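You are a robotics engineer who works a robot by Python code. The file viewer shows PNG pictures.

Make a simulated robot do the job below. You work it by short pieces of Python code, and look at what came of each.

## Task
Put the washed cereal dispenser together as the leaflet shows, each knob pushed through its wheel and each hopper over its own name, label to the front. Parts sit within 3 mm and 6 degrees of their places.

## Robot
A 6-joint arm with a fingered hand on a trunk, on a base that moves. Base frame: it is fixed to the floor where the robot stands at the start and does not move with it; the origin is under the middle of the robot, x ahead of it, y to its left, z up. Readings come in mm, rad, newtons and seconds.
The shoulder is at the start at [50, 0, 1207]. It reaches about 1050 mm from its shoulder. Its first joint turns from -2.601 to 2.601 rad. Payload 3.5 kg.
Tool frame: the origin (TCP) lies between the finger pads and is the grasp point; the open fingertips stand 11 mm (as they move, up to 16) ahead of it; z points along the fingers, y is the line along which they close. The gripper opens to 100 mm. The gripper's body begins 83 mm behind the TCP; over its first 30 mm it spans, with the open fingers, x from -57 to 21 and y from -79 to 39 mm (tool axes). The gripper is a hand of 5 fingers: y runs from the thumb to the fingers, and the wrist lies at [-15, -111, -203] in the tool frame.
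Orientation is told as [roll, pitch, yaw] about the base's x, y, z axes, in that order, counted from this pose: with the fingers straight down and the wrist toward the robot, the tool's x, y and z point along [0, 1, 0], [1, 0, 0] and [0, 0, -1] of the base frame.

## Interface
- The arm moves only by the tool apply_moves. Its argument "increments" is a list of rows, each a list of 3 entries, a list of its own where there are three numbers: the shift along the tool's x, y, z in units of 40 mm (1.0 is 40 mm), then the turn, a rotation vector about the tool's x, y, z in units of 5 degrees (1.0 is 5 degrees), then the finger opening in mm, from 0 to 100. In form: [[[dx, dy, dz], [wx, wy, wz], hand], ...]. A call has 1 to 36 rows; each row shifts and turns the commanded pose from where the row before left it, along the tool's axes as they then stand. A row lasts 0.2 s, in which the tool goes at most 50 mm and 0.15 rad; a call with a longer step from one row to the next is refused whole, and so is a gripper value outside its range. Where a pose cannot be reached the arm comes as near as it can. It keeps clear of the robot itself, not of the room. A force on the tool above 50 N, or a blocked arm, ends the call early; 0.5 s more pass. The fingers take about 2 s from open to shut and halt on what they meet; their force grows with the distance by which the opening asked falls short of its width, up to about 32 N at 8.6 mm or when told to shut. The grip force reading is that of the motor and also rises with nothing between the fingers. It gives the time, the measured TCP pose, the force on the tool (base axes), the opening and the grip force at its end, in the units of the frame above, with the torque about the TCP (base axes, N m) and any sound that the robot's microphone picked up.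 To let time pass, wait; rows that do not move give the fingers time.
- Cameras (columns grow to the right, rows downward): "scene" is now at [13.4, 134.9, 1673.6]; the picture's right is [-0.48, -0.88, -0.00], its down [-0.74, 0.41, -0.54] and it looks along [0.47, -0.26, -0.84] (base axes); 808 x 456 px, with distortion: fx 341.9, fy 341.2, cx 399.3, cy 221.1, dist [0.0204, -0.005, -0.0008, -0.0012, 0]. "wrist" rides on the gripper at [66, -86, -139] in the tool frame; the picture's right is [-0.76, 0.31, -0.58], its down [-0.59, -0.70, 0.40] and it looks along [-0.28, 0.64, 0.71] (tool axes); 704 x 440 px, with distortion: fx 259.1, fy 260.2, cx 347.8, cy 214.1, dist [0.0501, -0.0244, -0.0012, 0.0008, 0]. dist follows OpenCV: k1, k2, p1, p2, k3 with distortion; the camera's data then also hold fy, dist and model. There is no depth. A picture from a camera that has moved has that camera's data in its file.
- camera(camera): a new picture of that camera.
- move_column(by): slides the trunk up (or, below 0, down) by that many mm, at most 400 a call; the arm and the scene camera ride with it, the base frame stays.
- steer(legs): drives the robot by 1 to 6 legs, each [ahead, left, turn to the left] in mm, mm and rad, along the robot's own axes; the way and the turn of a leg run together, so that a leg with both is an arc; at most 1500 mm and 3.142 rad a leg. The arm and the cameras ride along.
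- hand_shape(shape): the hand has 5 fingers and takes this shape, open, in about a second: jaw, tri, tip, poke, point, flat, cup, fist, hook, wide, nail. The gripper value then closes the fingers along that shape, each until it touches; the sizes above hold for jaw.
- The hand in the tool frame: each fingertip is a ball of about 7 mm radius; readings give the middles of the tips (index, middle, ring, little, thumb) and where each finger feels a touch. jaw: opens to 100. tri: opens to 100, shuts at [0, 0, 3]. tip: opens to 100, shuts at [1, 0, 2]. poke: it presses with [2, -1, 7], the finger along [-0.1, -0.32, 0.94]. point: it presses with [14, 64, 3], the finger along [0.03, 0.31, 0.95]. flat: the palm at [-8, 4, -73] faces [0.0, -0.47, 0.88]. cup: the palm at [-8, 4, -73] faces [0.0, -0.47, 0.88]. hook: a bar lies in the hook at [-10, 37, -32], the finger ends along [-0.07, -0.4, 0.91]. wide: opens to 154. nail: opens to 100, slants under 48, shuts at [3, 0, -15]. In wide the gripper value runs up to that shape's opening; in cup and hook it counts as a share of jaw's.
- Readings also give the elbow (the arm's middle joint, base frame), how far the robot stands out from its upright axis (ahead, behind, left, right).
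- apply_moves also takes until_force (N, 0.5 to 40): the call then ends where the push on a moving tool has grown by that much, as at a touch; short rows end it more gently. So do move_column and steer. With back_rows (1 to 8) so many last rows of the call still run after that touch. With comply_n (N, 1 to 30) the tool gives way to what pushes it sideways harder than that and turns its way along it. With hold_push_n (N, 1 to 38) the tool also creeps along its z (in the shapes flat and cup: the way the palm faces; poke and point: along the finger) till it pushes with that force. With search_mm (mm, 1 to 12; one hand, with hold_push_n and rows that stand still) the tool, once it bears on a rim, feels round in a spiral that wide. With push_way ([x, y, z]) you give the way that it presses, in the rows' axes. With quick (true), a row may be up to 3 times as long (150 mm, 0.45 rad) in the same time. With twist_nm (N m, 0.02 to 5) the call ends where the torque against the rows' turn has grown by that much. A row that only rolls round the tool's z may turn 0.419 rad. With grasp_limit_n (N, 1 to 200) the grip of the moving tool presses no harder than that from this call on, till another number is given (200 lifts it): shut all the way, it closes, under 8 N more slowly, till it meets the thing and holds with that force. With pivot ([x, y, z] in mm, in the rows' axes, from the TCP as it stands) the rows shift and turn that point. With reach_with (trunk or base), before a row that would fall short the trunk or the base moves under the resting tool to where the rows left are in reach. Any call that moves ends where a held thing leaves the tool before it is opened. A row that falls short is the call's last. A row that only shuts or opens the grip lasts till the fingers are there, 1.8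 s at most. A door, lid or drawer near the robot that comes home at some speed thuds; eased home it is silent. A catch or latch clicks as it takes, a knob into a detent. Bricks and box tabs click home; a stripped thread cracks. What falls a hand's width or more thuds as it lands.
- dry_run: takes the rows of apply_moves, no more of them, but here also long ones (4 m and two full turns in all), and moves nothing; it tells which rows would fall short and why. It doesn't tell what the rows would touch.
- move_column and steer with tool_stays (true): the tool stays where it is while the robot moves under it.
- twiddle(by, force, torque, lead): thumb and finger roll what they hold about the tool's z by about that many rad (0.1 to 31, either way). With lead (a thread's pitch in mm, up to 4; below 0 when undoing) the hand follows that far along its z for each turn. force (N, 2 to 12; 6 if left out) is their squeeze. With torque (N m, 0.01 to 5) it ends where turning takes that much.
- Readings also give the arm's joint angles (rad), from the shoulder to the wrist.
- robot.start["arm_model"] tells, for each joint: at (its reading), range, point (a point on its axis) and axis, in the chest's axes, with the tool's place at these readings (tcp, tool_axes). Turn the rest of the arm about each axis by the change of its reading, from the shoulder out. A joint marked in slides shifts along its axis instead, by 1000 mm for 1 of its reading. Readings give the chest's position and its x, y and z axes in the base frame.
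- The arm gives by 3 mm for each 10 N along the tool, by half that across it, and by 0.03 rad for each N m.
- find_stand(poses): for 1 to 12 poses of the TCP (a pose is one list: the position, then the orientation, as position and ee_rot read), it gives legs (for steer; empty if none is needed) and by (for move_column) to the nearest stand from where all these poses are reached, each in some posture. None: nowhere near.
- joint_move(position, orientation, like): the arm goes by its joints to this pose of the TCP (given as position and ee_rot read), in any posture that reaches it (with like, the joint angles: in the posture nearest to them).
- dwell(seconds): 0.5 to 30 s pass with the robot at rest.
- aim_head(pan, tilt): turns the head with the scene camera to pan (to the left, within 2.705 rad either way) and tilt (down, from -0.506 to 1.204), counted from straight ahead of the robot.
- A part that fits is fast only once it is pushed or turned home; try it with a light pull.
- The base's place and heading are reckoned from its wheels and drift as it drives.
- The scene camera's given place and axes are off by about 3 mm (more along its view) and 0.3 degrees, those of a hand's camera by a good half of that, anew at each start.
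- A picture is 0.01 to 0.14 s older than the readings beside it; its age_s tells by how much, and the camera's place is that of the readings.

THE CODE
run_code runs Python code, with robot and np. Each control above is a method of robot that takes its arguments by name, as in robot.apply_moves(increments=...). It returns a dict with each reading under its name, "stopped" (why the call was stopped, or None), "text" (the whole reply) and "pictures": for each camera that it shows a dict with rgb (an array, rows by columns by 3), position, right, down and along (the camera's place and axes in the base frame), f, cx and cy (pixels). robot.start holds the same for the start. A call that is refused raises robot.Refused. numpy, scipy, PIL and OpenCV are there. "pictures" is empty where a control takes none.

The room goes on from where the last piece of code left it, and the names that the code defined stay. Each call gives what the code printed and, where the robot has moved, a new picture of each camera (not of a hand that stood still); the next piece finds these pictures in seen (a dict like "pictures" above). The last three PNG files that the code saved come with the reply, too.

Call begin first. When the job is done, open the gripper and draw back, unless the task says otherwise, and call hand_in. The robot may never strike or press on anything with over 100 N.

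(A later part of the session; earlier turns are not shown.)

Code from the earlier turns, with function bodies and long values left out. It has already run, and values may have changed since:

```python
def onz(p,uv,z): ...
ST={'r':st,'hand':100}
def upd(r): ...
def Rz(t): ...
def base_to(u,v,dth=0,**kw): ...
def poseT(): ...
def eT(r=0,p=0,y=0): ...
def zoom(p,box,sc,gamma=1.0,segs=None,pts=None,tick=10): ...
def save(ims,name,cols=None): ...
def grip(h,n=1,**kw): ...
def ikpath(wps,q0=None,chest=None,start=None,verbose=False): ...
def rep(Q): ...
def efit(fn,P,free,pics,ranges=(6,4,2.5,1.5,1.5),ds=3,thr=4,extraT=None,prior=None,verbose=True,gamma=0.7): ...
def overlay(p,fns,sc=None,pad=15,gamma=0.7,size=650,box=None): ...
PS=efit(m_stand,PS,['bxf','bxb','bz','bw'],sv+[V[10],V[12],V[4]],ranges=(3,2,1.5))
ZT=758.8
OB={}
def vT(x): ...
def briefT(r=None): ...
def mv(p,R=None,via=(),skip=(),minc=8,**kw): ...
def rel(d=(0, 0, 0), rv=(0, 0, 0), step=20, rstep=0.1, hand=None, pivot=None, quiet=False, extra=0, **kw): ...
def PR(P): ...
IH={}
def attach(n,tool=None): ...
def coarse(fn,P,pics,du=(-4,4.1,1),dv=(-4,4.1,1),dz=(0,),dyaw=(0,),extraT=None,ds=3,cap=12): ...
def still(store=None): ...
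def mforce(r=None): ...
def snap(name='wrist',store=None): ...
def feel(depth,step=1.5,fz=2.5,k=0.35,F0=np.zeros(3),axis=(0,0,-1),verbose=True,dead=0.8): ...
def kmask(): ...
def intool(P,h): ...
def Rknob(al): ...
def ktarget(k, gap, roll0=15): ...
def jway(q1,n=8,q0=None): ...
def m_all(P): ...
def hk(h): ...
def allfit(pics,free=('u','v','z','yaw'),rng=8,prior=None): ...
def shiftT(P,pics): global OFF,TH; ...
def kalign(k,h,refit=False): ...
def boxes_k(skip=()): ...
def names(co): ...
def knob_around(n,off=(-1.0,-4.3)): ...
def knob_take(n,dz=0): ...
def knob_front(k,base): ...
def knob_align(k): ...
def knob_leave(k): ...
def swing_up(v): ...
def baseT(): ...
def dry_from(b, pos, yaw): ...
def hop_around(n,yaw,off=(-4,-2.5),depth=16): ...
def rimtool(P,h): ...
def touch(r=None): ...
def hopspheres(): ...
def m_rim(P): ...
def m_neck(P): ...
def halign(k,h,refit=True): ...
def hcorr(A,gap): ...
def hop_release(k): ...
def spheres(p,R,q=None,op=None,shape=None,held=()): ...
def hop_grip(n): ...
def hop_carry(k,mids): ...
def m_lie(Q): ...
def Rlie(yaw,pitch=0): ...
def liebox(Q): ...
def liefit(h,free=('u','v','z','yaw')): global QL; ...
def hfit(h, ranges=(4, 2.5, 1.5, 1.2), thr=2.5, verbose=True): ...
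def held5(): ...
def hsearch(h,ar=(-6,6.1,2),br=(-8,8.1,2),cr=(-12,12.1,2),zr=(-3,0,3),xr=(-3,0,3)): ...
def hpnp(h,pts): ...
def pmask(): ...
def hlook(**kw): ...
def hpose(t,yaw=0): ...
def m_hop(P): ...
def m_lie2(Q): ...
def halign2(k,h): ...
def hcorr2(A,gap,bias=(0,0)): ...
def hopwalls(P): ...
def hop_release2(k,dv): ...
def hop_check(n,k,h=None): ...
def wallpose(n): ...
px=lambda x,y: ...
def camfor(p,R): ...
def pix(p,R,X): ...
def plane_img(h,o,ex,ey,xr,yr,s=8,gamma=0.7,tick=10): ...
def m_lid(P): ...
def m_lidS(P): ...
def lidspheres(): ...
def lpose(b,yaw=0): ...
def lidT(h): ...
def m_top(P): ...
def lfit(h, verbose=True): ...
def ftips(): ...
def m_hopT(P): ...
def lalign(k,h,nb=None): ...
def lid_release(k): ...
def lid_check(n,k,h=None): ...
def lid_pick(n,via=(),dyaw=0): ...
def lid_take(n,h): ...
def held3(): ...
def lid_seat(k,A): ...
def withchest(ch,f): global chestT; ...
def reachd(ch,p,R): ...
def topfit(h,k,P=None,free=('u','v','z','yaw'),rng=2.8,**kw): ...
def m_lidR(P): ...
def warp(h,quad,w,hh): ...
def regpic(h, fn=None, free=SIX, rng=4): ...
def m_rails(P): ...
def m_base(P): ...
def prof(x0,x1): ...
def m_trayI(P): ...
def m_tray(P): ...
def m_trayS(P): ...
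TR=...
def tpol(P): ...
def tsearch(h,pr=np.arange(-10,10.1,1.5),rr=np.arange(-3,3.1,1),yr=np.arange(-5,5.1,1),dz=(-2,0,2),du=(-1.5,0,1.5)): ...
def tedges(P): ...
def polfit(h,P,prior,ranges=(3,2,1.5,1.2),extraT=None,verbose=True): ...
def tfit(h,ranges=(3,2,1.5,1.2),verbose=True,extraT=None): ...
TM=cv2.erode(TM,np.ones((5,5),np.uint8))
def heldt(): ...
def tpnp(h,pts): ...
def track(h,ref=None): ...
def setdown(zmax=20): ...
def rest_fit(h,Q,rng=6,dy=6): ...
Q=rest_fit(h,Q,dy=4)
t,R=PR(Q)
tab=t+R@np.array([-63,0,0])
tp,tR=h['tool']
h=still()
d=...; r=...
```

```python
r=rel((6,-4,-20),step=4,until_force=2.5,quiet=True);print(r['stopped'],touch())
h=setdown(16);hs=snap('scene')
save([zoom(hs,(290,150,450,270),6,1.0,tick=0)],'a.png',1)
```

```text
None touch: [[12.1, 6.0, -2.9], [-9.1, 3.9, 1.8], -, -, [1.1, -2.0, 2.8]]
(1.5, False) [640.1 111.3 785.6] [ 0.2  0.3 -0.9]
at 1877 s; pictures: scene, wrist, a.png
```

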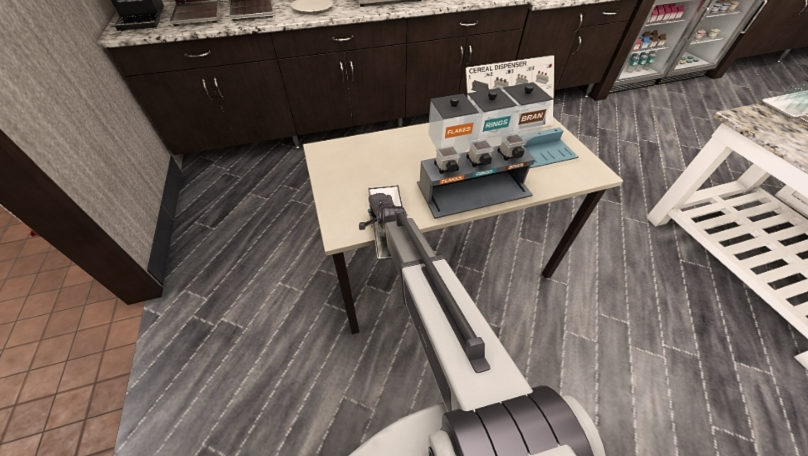

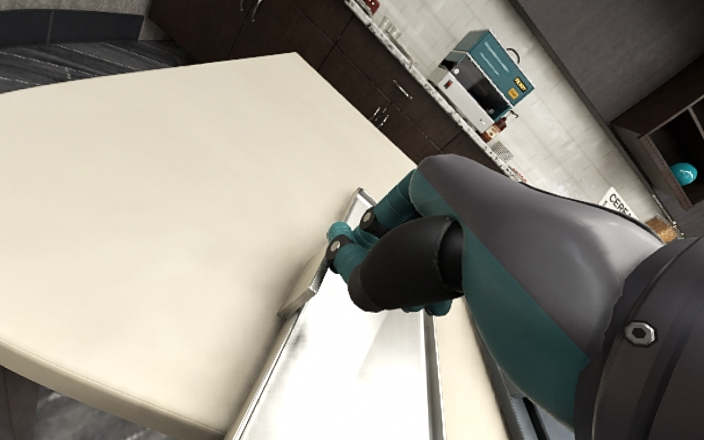

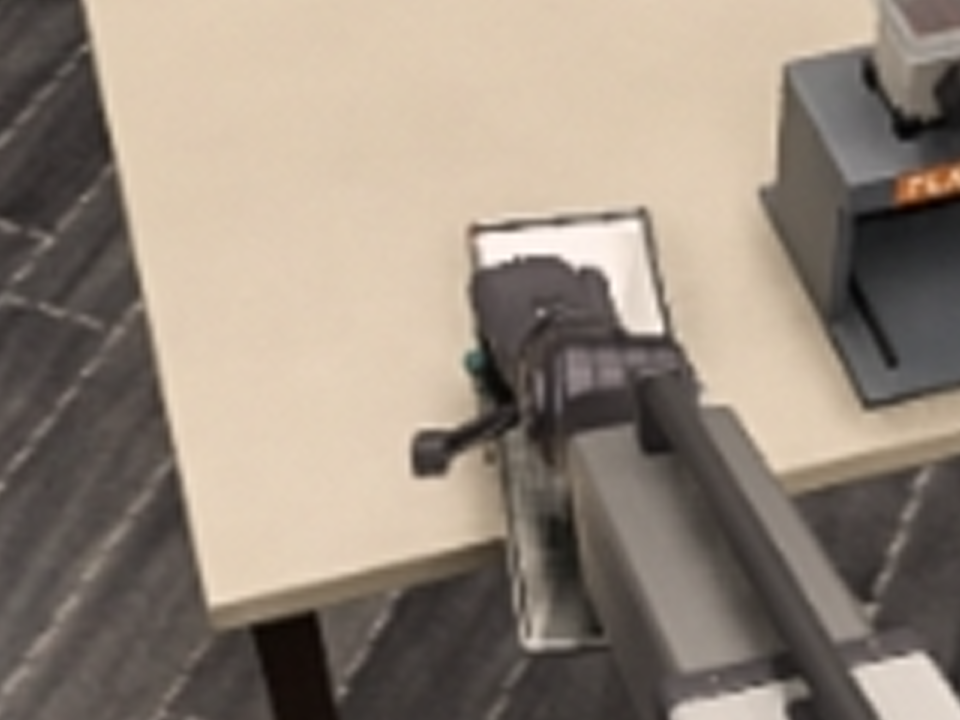

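```python
r=upd(robot.dwell(seconds=1));print(r['text']);h=snap();hs=snap('scene')
for uv in [(368.7,187.7),(397.7,185),(377,258)]: print(onz(hs,uv,ZT+13).round())
for uv in [(360,189),(224,438),(445,438),(279,312),(307,290)]: print(onz(h,uv,ZT+13).round(),onz(h,uv,ZT+32).round())
save([zoom(h,(240,160,480,340),5,0.8,tick=0)],'a.png',1)
```

```text
time: 1880.3
position: [655.9, -33.4, 788.3]
ee_rot: [0.009, -0.319, -0.24]
wrist_force: [1.3, -1.6, 4.4]
mean force: [1.17, -0.74, 4.01]
wrist_torque: [0.08, -0.04, -0.01]
opening: 7.3
gripper_force: 0.1
shape: tri
fingertips: [[6.4, 0.6, 0.4], [-8.7, 15.1, 4.4], [-23.6, -17.5, -40.9], [-33.0, -15.6, -48.5], [17.6, 12.1, -9.8]]
joint angles: [0.054, 1.169, 0.0, 0.192, 0.206, -0.209, -0.22]
elbow: [397.9, 15.9, 985.1]
trunk travel left (down, up): [-704.0, 6.0]
robot x, y, heading: [-151.9, 175.7, -0.225]
stands out: [877.0, 346.0, 310.0, 310.0]
chest position: [-155.7, 174.2, 1208.2]
chest axes: [[0.9742, -0.2258, 0.0007], [0.2258, 0.9742, -0.0005], [-0.0006, 0.0007, 1.0]]
head pan, tilt: [-0.3, 0.852]
[792.  96. 772.]
[775. -16. 772.]
[461. 149. 772.]
[787.  97. 772.] [744. 110. 791.]
[546. 139. 772.] [541. 145. 791.]
[581.  11. 772.] [571.  38. 791.]
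[598. 137. 772.] [585. 143. 791.]
[620. 125. 772.] [603. 134. 791.]
at 1881 s; pictures: scene, wrist, a.png
```

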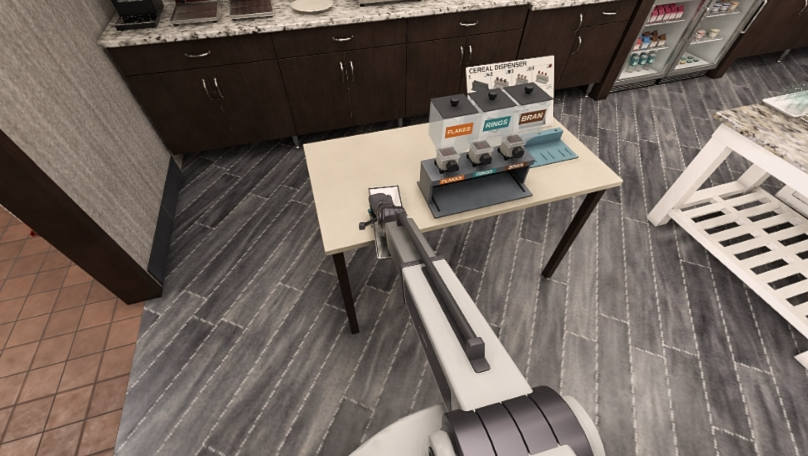

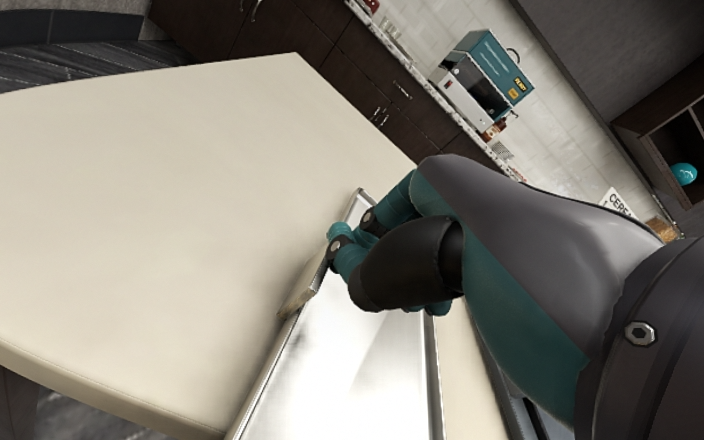

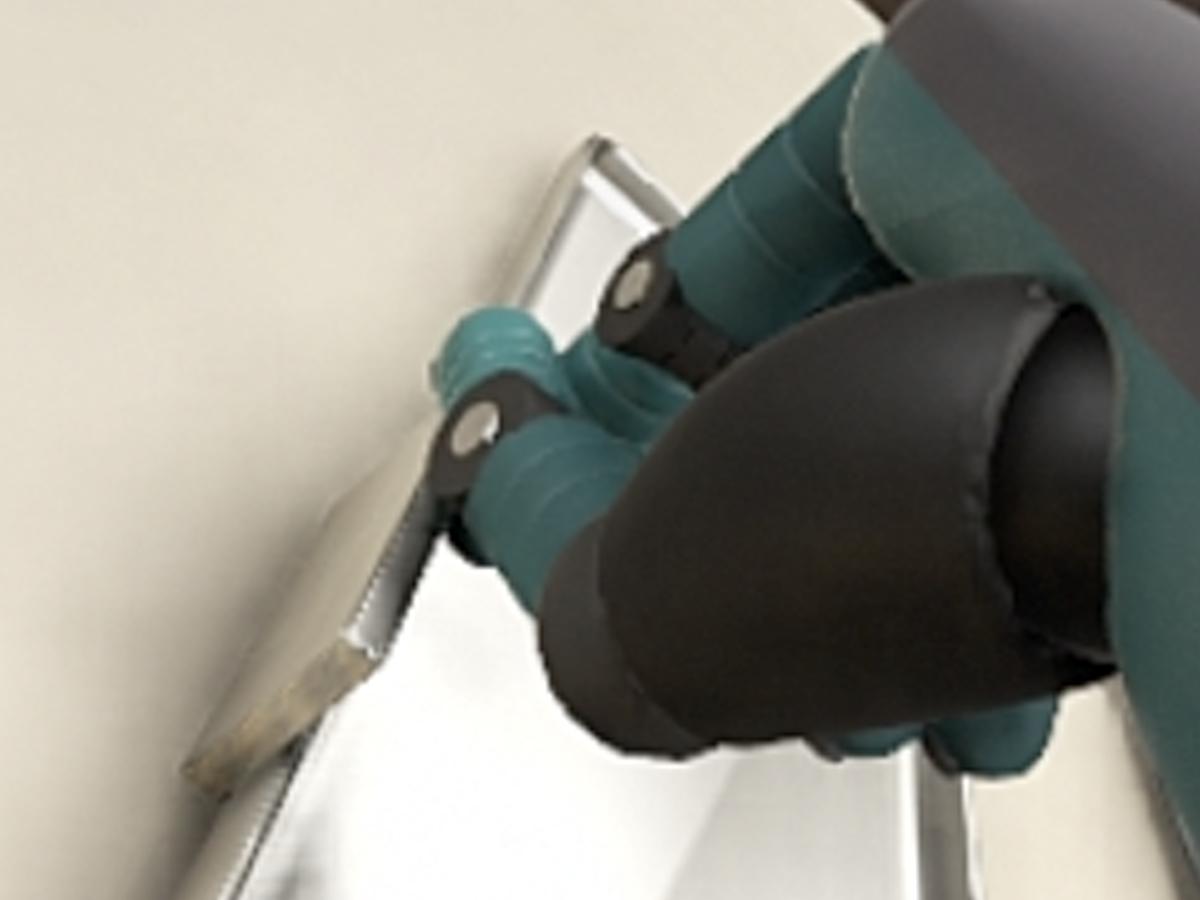

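```python
ST['held']=();IH.clear()
r=rel((1.5,0,5),step=1.5,extra=2,quiet=True);print(mforce().round(1),ftips())
r=rel((3,0,12),step=3,extra=2,quiet=True);print(mforce().round(1),ftips())
hs=snap('scene');print([onz(hs,uv,ZT+13).round() for uv in [(368.7,187.7)]])
h=snap();save([zoom(hs,(290,150,450,270),5,1.0,tick=0)],'a.png',1)
```

```text
[1.7 0.3 5.7] fingertips: [[6.1, 1.1, 0.5], [-8.7, 15.1, 4.4], [-23.6, -17.5, -40.9], [-33.0, -15.6, -48.5], [16.9, 5.6, -7.4]]
[0.1 0.2 0.5] fingertips: [[6.1, 1.1, 0.5], [-8.7, 15.1, 4.4], [-23.6, -17.5, -40.9], [-33.0, -15.6, -48.5], [16.3, 1.2, -4.2]]
[array([792.,  97., 772.])]
at 1886 s; pictures: scene, wrist, a.png
```

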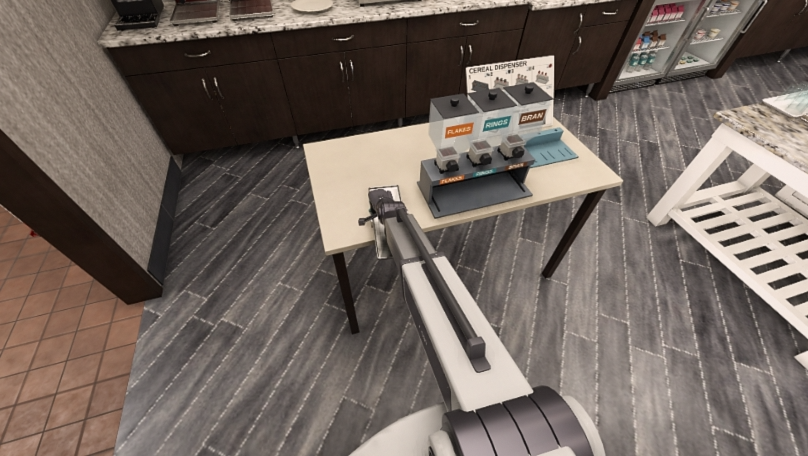

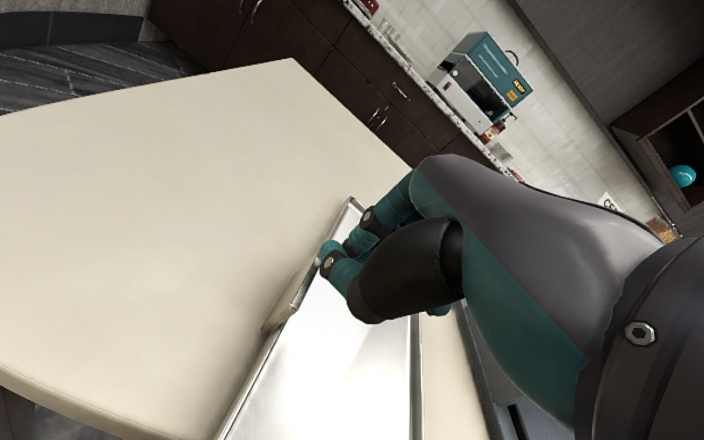

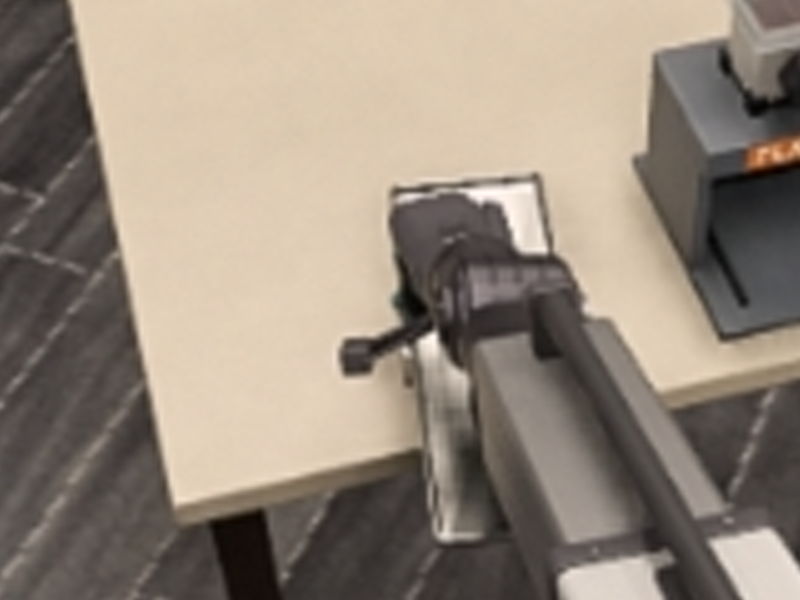

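```python
rel((10,0,60),step=10,quiet=True);r=grip(60,6);print(r['opening'],ftips())
mv((690,40,900),eT(0,0,0),quiet=True);h=still();print(ftips());hs=snap('scene')
Q=dict(TR,u=617,v=66,z=ZT,yaw=-99,rx=0,ry=0);Q=coarse(m_tray,Q,[h],(-10,10.1,1),(-10,10.1,1),dyaw=(-2,-1,0,1,2));Q=efit(m_tray,Q,['u','v','yaw'],[h],ranges=(1.5,1.2,1.0))
save([overlay(h,m_tray(Q),size=1000,gamma=1.3)],'a.png',1)
```

```text
59.8 fingertips: [[8.9, 37.1, 4.3], [-8.1, 35.4, 4.0], [-23.6, -17.5, -40.9], [-33.0, -15.6, -48.5], [0.3, -38.6, 3.4]]
fingertips: [[8.9, 37.1, 4.3], [-8.1, 37.3, 3.6], [-23.6, -17.5, -40.9], [-33.0, -15.6, -48.5], [0.3, -38.6, 3.4]]
{'u': 609.0, 'v': 65.6, 'yaw': -98.5} n 185 med 0.28 in 0.69
at 1894 s; pictures: scene, wrist, a.png
```

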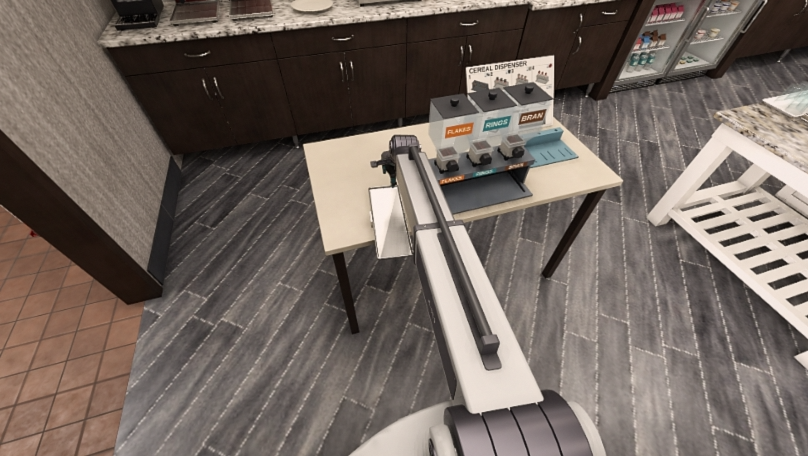

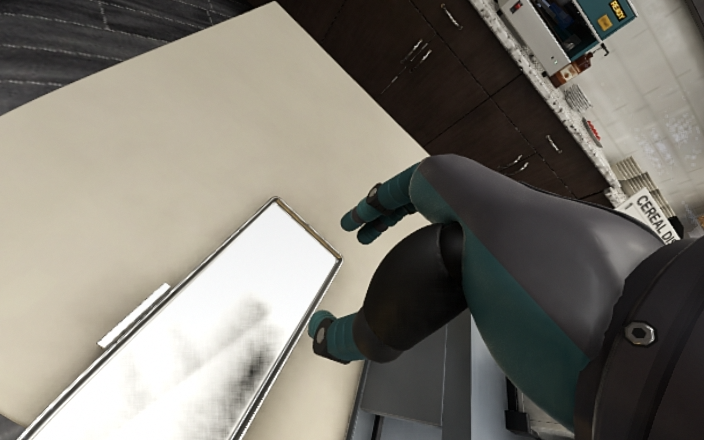

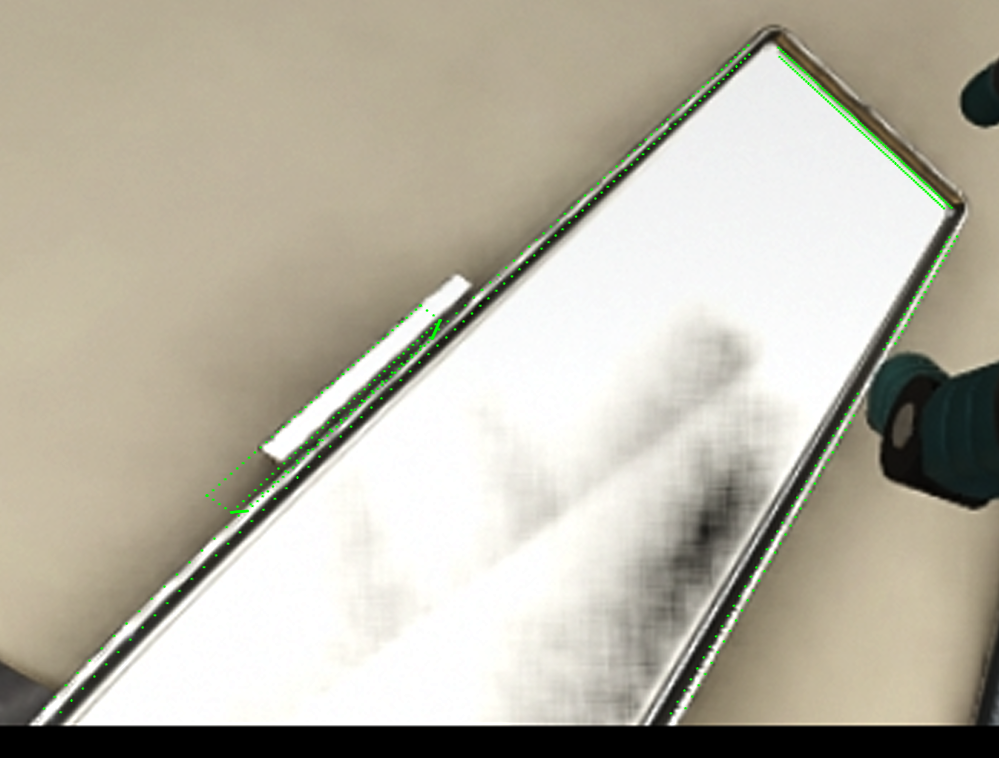

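```python
Q=dict(TR,u=620,v=64,z=ZT,yaw=-98.5,rx=0,ry=0);OB['tray']=(m_trayS,Q)
mv((640,130,930),eT(0,0,0),quiet=True)
upd(robot.hand_shape(shape='jaw'));grip(28,4)
base_to(60,127)
hs=snap('scene');P=coarse(m_all,PS,[hs],(-16,16.1,1.5),(-16,16.1,1.5),dyaw=(-1,0,1));P=efit(m_all,P,['u','v','yaw'],[hs],ranges=(2.5,1.5,1.2));shiftT(P,[hs]);print(baseT());briefT()
def tgrip(Q,dz=22.5,pitch=-16,off=8):
    t,R=PR(Q);RG_=R@eT(0,pitch,0);return t+R@np.array([-63.8,off,dz]),RG_
p,RG=tgrip(Q)
Q_=ikpath([((760,130,900),eT(0,-8,-50)),(p+np.array([0,0,40]),RG),(p,RG)]+[tgrip(dict(Q,u=760,v=125,yaw=y)) for y in (-98.5,-75,-50,-25,0)]);rep(Q_)
```

```text
base [ 55.73 125.54   0.  ] -0.05640863335660082 None
{'u': 682.8, 'v': -292.6, 'yaw': 0.1} n 1057 med 0.33 in 0.71
[ 60.16 126.07]
T [898.5 126.3 932.7] rpy [ 0.1 -0.1  0.2] F [ 0.4 -0.2  0.6] Tq [ 0.01  0.   -0.03] op 29.6 gf 0.0 q [ 0.03  1.46  0.    0.2   0.03 -0.82 -0.04] 
end [ 0.03  1.01  0.    0.02  0.23 -0.09 -0.24] min [-0.35  1.01  0.    0.02 -1.18 -1.7  -0.24] max [ 0.03  1.45  0.    0.28  0.23 -0.09  2.18] ok True
at 1900 s; pictures: scene, wrist
```

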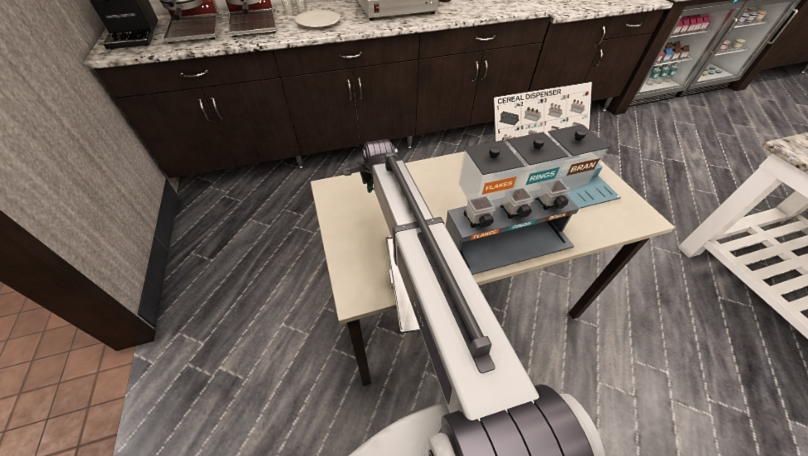

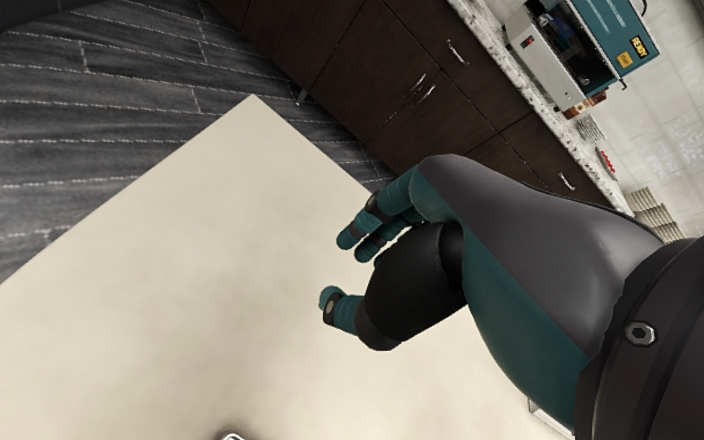

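```python
upd(robot.move_column(by=-100,tool_stays=True));briefT()
p,RG=tgrip(Q)
Q_=ikpath([((760,130,900),eT(0,-8,-50)),(p+np.array([0,0,40]),RG),(p,RG)]+[tgrip(dict(Q,u=800,v=125,yaw=y)) for y in (-98.5,-75,-50,-25,0)]);rep(Q_)
mv(p+np.array([0,0,38]),RG,via=[((760,130,900),eT(0,-8,-50))],quiet=True);h=still();briefT()
Q1=coarse(m_trayS,Q,[h],(-7,7.1,0.7),(-7,7.1,0.7),dyaw=(-1.5,-1,-0.5,0,0.5,1,1.5));Q1=efit(m_trayS,Q1,['u','v','yaw'],[h],ranges=(1.5,1.2,1.0))
save([overlay(h,m_trayS(Q1),size=1100,gamma=1.3)],'a.png',1)
```

```text
T [898.9 126.4 932.6] rpy [ 0.1 -0.1  0.2] F [-0.2  0.4 -0.2] Tq [-0.02  0.01  0.02] op 29.6 gf 0.1 q [ 0.03  1.61  0.    0.2   0.02 -0.96 -0.03] 
end [ 0.03  1.23  0.    0.01  0.06 -0.31 -0.07] min [-0.33  1.23  0.    0.01 -0.98 -1.78 -0.07] max [ 0.03  1.6   0.    0.29  0.06 -0.31  2.07] ok True
T [635.4 125.9 820. ] rpy [ -0.2 -15.8 -98.5] F [-0.1 -0.2  0. ] Tq [ 0.   -0.01 -0.01] op 29.6 gf 0.0 q [-0.29  1.35  0.    0.09 -0.82 -1.77  2.02] 
    mean force: [0.07, -0.24, 0.11]
{'u': 620.2, 'v': 68.3, 'yaw': -98.4} n 118 med 0.19 in 0.87
at 1907 s; pictures: scene, wrist, a.png
```

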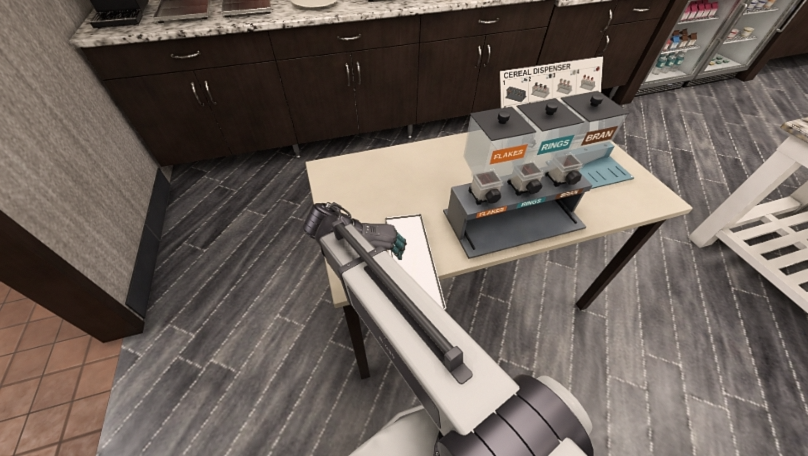

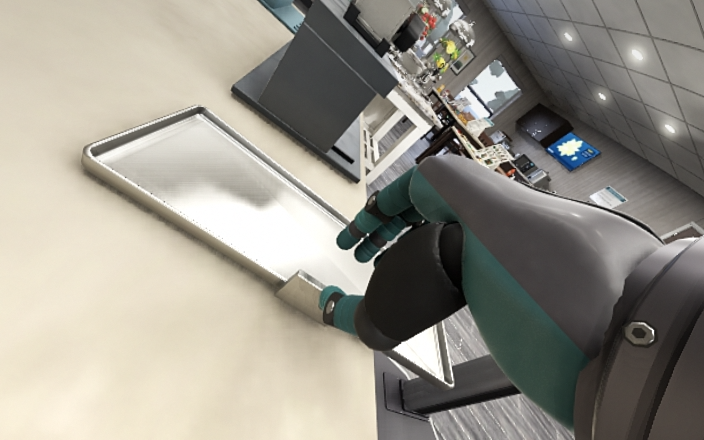

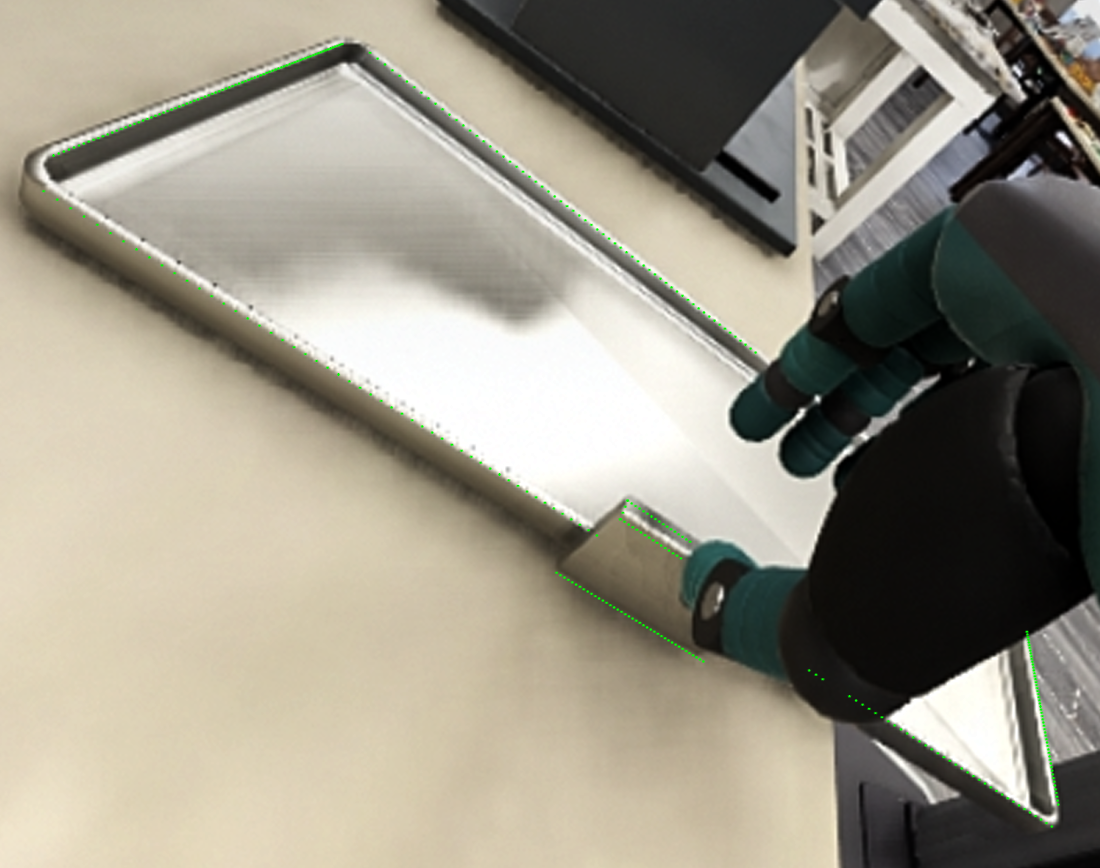

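```python
p,RG=tgrip(Q1,dz=22.5);d=p-h['tool'][0]
rel((d[0],d[1],0),quiet=True);r=rel((0,0,d[2]),step=8,until_force=3,quiet=True);print(r['stopped'])
href=still();href['mask']=TM;print(href['tool'][0].round(1),touch(),mforce().round(1))
OB['tray']=(m_trayS,Q1);attach('tray',href['tool'])
r=grip(12,4);r=grip(3,10,grasp_limit_n=12);print(r['opening'],r['gripper_force'],touch(),mforce().round(1),ftips());print(track(snap()))
r=rel((40,0,0),step=4,extra=3,until_force=6);print(track(snap()))
```

```text
None
[638.2 129.  782. ] no touch [-0.2 -0.2 -0.1]
11.2 11.8 touch: [[6.1, 5.8, -0.9], [-11.6, 3.9, 1.6], [-26.7, 3.3, -1.1], -, [0.3, -3.4, 3.4]] [-0.  -0.2  0.2] fingertips: [[5.8, 9.5, 1.4], [-11.1, 9.5, 3.4], [-27.5, 9.0, 0.4], [-42.9, 8.6, -12.0], [-0.1, -7.4, 0.3]]
[(2, -1, 0.98), (1, 0, 0.99), (1, 1, 0.95)]
T [677.8 129.1 782. ] rpy [ -0.1 -15.7 -98.5] F [-0.3  0.1 -0.1] Tq [ 0.03 -0.09 -0.03] op 8.1 gf 12.1 q [-0.28  1.31  0.    0.14 -0.82 -1.73  2.04] 
    mean force: [-0.66, -0.14, 0.33]
    touch: [[6.2, 6.0, -4.2], [-10.0, 3.3, 0.7], [-26.3, 0.6, -2.0], -, [0.1, -2.8, 2.7]]
[(36, -4, 0.94), (27, 10, 0.94), (9, 30, 0.9)]
at 1917 s; pictures: scene, wrist
```

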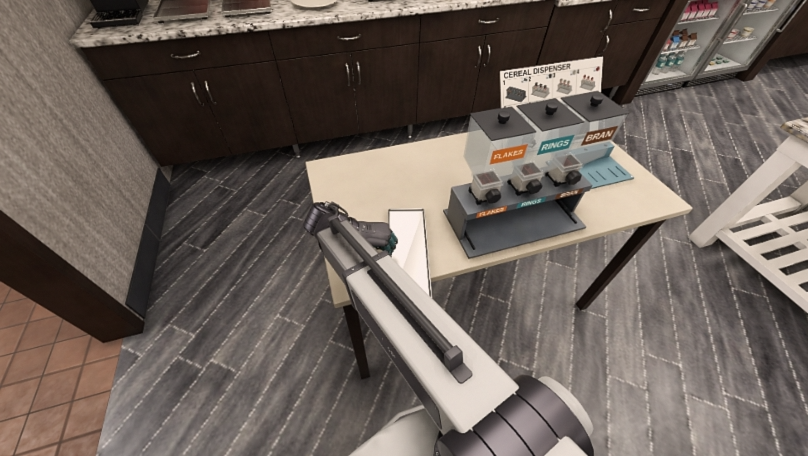

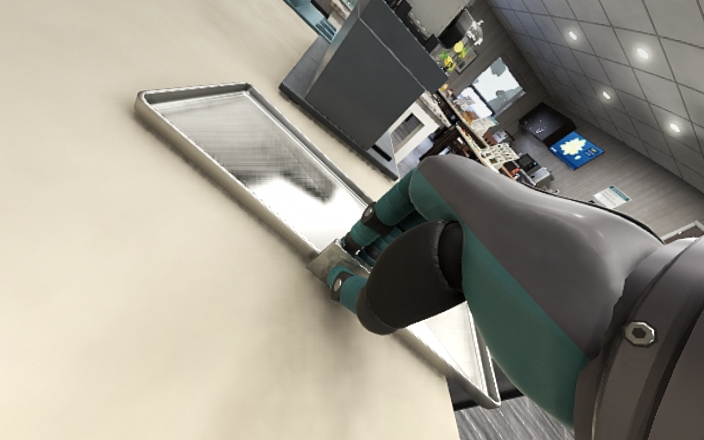

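```python
def tyaw(h,yr=np.arange(-20,20.1,1)):
    P=tsearch(h,pr=(0,),rr=(0,),yr=yr,dz=(0,),du=(-2,0,2));return P
r=rel((60,35,0),(0,0,12),step=4,rstep=0.02,extra=3,until_force=6);print(track(snap()))
r=rel((50,22,0),(0,0,12),step=4,rstep=0.02,extra=3,until_force=6);print(track(snap()))
```

```text
T [739.9 165.1 782.4] rpy [  0.1 -15.7 -86.6] F [-1.2 -0.8  3.1] Tq [ 0.08 -0.   -0.08] op 7.5 gf 12.0 q [-0.32  1.32  0.    0.18 -0.88 -1.62  1.93] 
    mean force: [-1.44, -0.47, 2.69]
    touch: [[7.7, 7.0, -5.7], [-10.8, 1.6, 1.5], -, -, [0.0, -2.4, 2.3]]
[(48, -3, 0.92), (-18, 19, 0.89), (12, 41, 0.79)]
T [787.1 185.5 782.4] rpy [ -0.2 -15.4 -74.8] F [-1.2 -0.9  3.1] Tq [ 0.11 -0.02 -0.07] op 7.5 gf 12.2 q [-0.32  1.33  0.    0.2  -0.92 -1.47  1.8 ] 
    mean force: [-1.91, -0.1, 3.04]
    touch: [[7.0, 7.5, -4.5], [-8.1, 2.1, 1.0], -, -, [-0.3, -3.3, 2.8]]
[(56, -1, 0.73), (45, 17, 0.86), (-19, 18, 0.7)]
at 1925 s; pictures: scene, wrist
```

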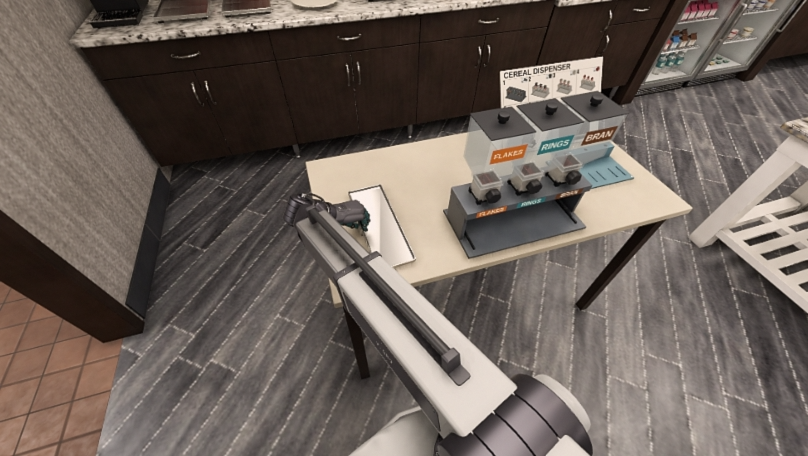

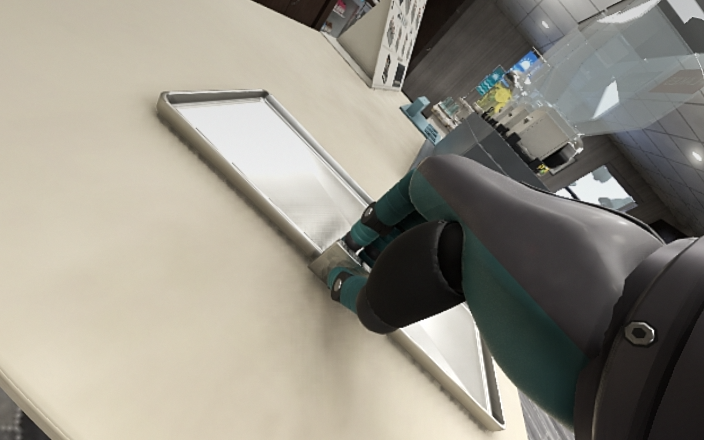

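```python
rel((8,0,2),step=3,extra=2,quiet=True);print(mforce().round(1))
for i in range(3):
    r=rel((0,0,0),(0,0,27),pivot=(792,122,782),step=4,rstep=0.025,extra=3,until_force=6);print(track(snap()))
    if r['stopped'] or touch().count('[')<4: break
```

```text
[-0.7 -0.1  1.2]
T [767.6 182.  783.9] rpy [ -0.2 -15.9 -47.6] F [ 0.  -0.1 -1.4] Tq [ 0.08  0.05 -0.02] op 8.4 gf 11.5 q [-0.3   1.29  0.    0.1  -0.97 -1.06  1.53] 
    mean force: [0.27, -0.2, -1.63]
    touch: [[7.4, 7.5, -3.7], [-9.7, 2.4, 1.0], [-25.6, -1.2, -2.7], -, [-0.9, -2.8, 2.7]]
[(54, -1, 0.89), (38, 17, 0.89), (11, 48, 0.71)]
T [742.9 163.9 782.7] rpy [ -0.6 -15.6 -20.5] F [-0.8 -0.7  0.2] Tq [ 0.02  0.09 -0.05] op 7.4 gf 9.0 q [-0.17  1.25  0.    0.03 -0.84 -0.57  1.09] 
    mean force: [-0.31, -0.24, 0.01]
    touch: [[8.1, 7.3, -4.7], [-10.2, 1.5, 0.5], [-26.0, -1.1, -1.8], -, [-1.6, -4.0, 3.8]]
[(51, 12, 0.52), (30, 16, 0.91), (-6, 31, 0.72)]
T [730.3 135.8 783.1] rpy [ -0.4 -15.3   6.5] F [ 0.   0.4 -1.7] Tq [-0.    0.09 -0.06] op 7.3 gf 12.1 q [ 0.05  1.24  0.    0.01  0.36 -0.35 -0.44] 
    mean force: [0.09, 0.21, -0.6]
    touch: [[7.0, 8.5, -5.3], [-8.4, 1.4, 0.1], -, -, [-0.1, -2.8, 2.9]]
[(-3, 41, 0.33), (43, 25, 0.8), (-57, 1, 0.6)]
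at 1940 s; pictures: scene, wrist
```

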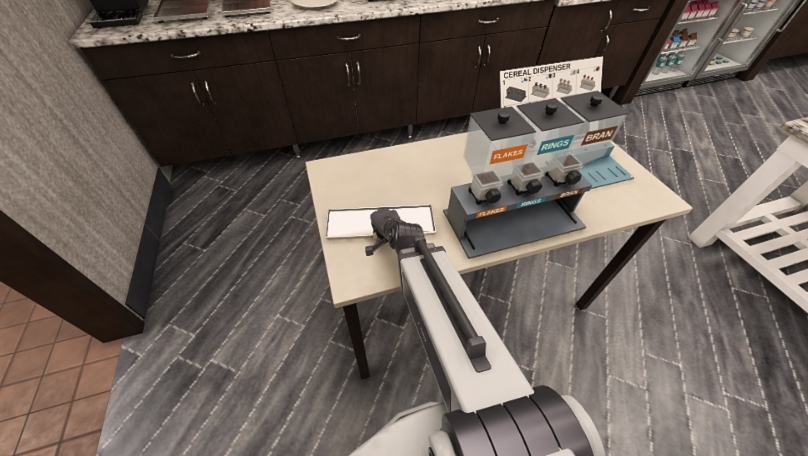

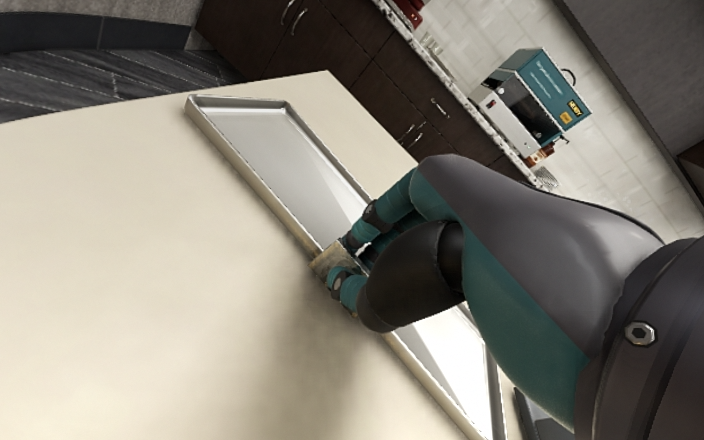

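```python
r=rel((22,-8,0),(0,0,13),step=4,rstep=0.025,extra=3,until_force=6)
r=grip(26,6,grasp_limit_n=200);print(touch());IH.clear()
rel((0,0,30),step=8,quiet=True,until_force=2)
mv((760,130,825),eT(0,-16,0),quiet=True);h=still()
Q=dict(TR,u=815,v=120,z=ZT,yaw=0,rx=0,ry=0);Q=coarse(m_trayS,Q,[h],(-10,10.1,1),(-10,10.1,1),dyaw=tuple(np.arange(-7,7.1,1)));Q=efit(m_trayS,Q,['u','v','yaw'],[h],ranges=(1.5,1.2,1.0))
save([overlay(h,m_trayS(Q),size=1000,gamma=1.3)],'a.png',1)
```

```text
T [750.6 129.4 782.6] rpy [ -0.5 -15.2  19.7] F [ 0.4  0.5 -0.2] Tq [-0.01  0.1  -0.1 ] op 7.8 gf 12.5 q [ 0.13  1.26  0.    0.04  0.77 -0.54 -1.  ] 
    mean force: [0.0, 0.62, -0.65]
    touch: [[6.7, 8.1, -4.9], [-9.2, 1.3, 1.1], -, -, [-0.9, -3.4, 2.9]]
no touch
{'u': 815.6, 'v': 119.9, 'yaw': 0.8} n 127 med 0.13 in 0.91
at 1949 s; pictures: scene, wrist, a.png
```

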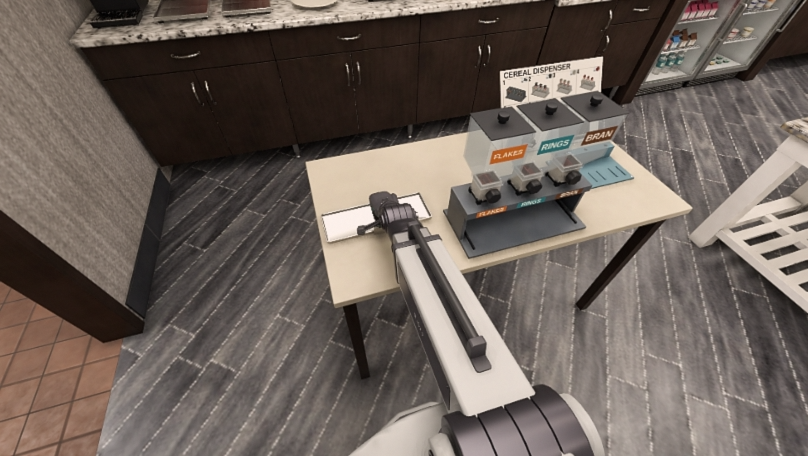

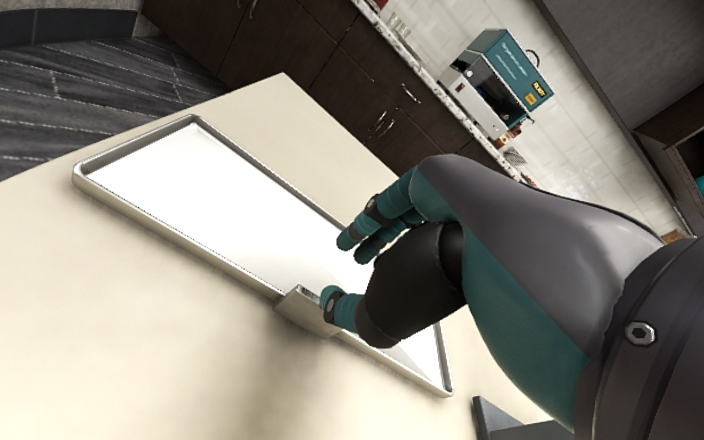

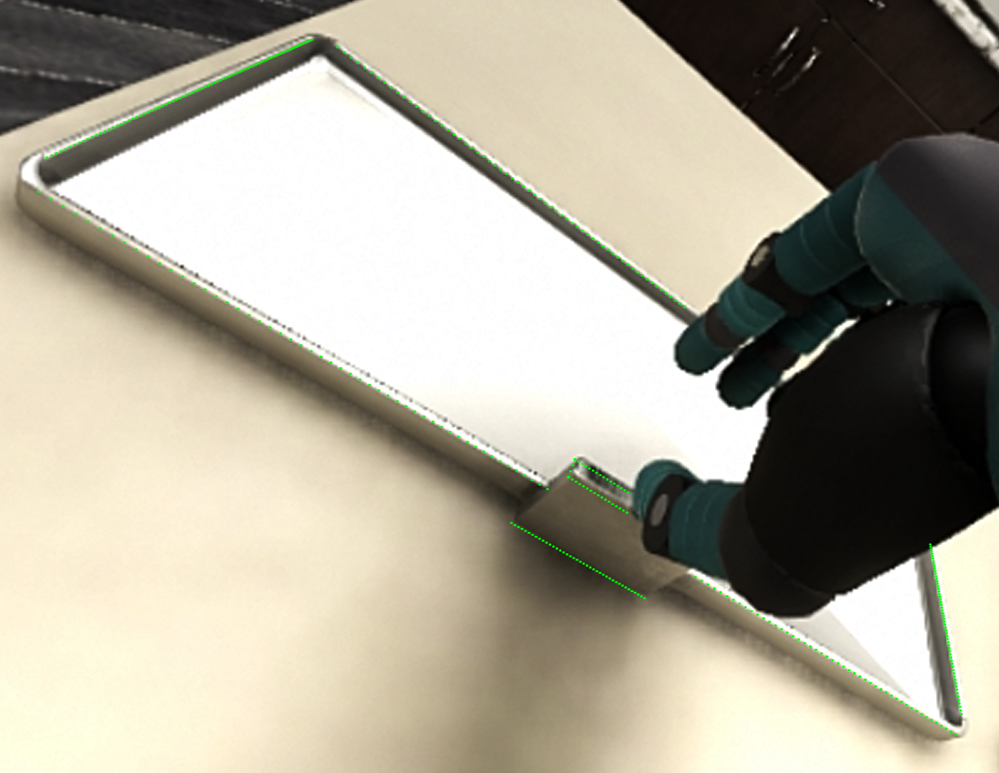

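```python
def regrip(Q,h,pitch=-18,dz=21.5,off=8,dyaw=8,op=0,lim=20):
    global href
    t,R=PR(Q);RG_=Rz(np.radians(dyaw))@R@eT(0,pitch,0);p=t+R@np.array([-63.8,off,dz])+(poseT()[0]-h['tool'][0])
    mv(p+np.array([0,0,22]),RG_,quiet=True,minc=-50,step=10);r=rel((0,0,-22),step=5,until_force=3,quiet=True);print(r['stopped'])
    href=still();href['mask']=TM;print(href['tool'][0].round(1),touch(),mforce().round(1))
    OB['tray']=(m_trayS,Q);attach('tray',href['tool'])
    r=grip(14,4);r=grip(op,10,grasp_limit_n=lim);print(r['opening'],r['gripper_force'],touch(),mforce().round(1))
def corners(h):
    # outline extremes of the tray are tracked against the last picture
    return track(h)
def watch(n=4,dt=0.5):
    for i in range(n):
        r=upd(robot.dwell(seconds=dt));print('  ',r['opening'],r['gripper_force'],touch()[7:],mforce().round(1),vT(r['wrist_torque']).round(2),track(snap()))
regrip(Q,h);href=still();save([href['rgb']],'b.png',1)
r=rel((0,0,10),step=2,extra=2,quiet=True);watch(4)
```

```text
None
[752.4 129.  779.3] no touch [-0.1  0.7  0.3]
2.9 19.8 touch: [[6.4, 9.1, -11.5], [-11.4, 2.5, 4.8], [-26.7, 1.0, -2.0], -, [0.2, -2.8, 3.8]] [0.6 0.4 0.9]
   4.2 20.5 [[7.4, 9.4, -10.8], [-11.4, 2.1, 4.3], [-26.4, -0.5, -1.6], -, [-0.4, -3.7, 2.2]] [ 0.4 -0.4 -2.8] [ 0.05  0.19 -0.01] [(-3, 13, 0.99), (-2, 3, 0.93), (-1, 3, 0.99)]
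   3.0 20.3 [[6.5, 9.8, -12.1], [-11.3, 1.6, 3.9], [-25.8, 0.4, -1.7], -, [0.1, -2.6, 2.7]] [-0.4 -0.1 -2.9] [ 0.02  0.17 -0.03] [(-2, 13, 0.99), (-2, 3, 0.95), (-1, -1, 1.0)]
   3.0 20.1 [[7.1, 9.6, -12.2], [-11.3, 2.2, 4.0], [-25.9, 1.3, -1.8], -, [0.4, -2.2, 1.7]] [-0.3  0.1 -2.8] [-0.01  0.15 -0.02] [(-2, 13, 0.99), (-2, 3, 0.95), (0, 4, 1.0)]
   3.0 19.7 [[7.5, 9.9, -9.9], [-11.3, 2.1, 4.7], [-25.7, 0.9, -1.9], -, [0.2, -3.1, 3.5]] [ 0.4  0.3 -3. ] [ 0.02  0.19 -0.02] [(-2, 13, 0.99), (-2, 3, 0.95), (0, 2, 0.99)]
at 1960 s; pictures: scene, wrist, b.png
```

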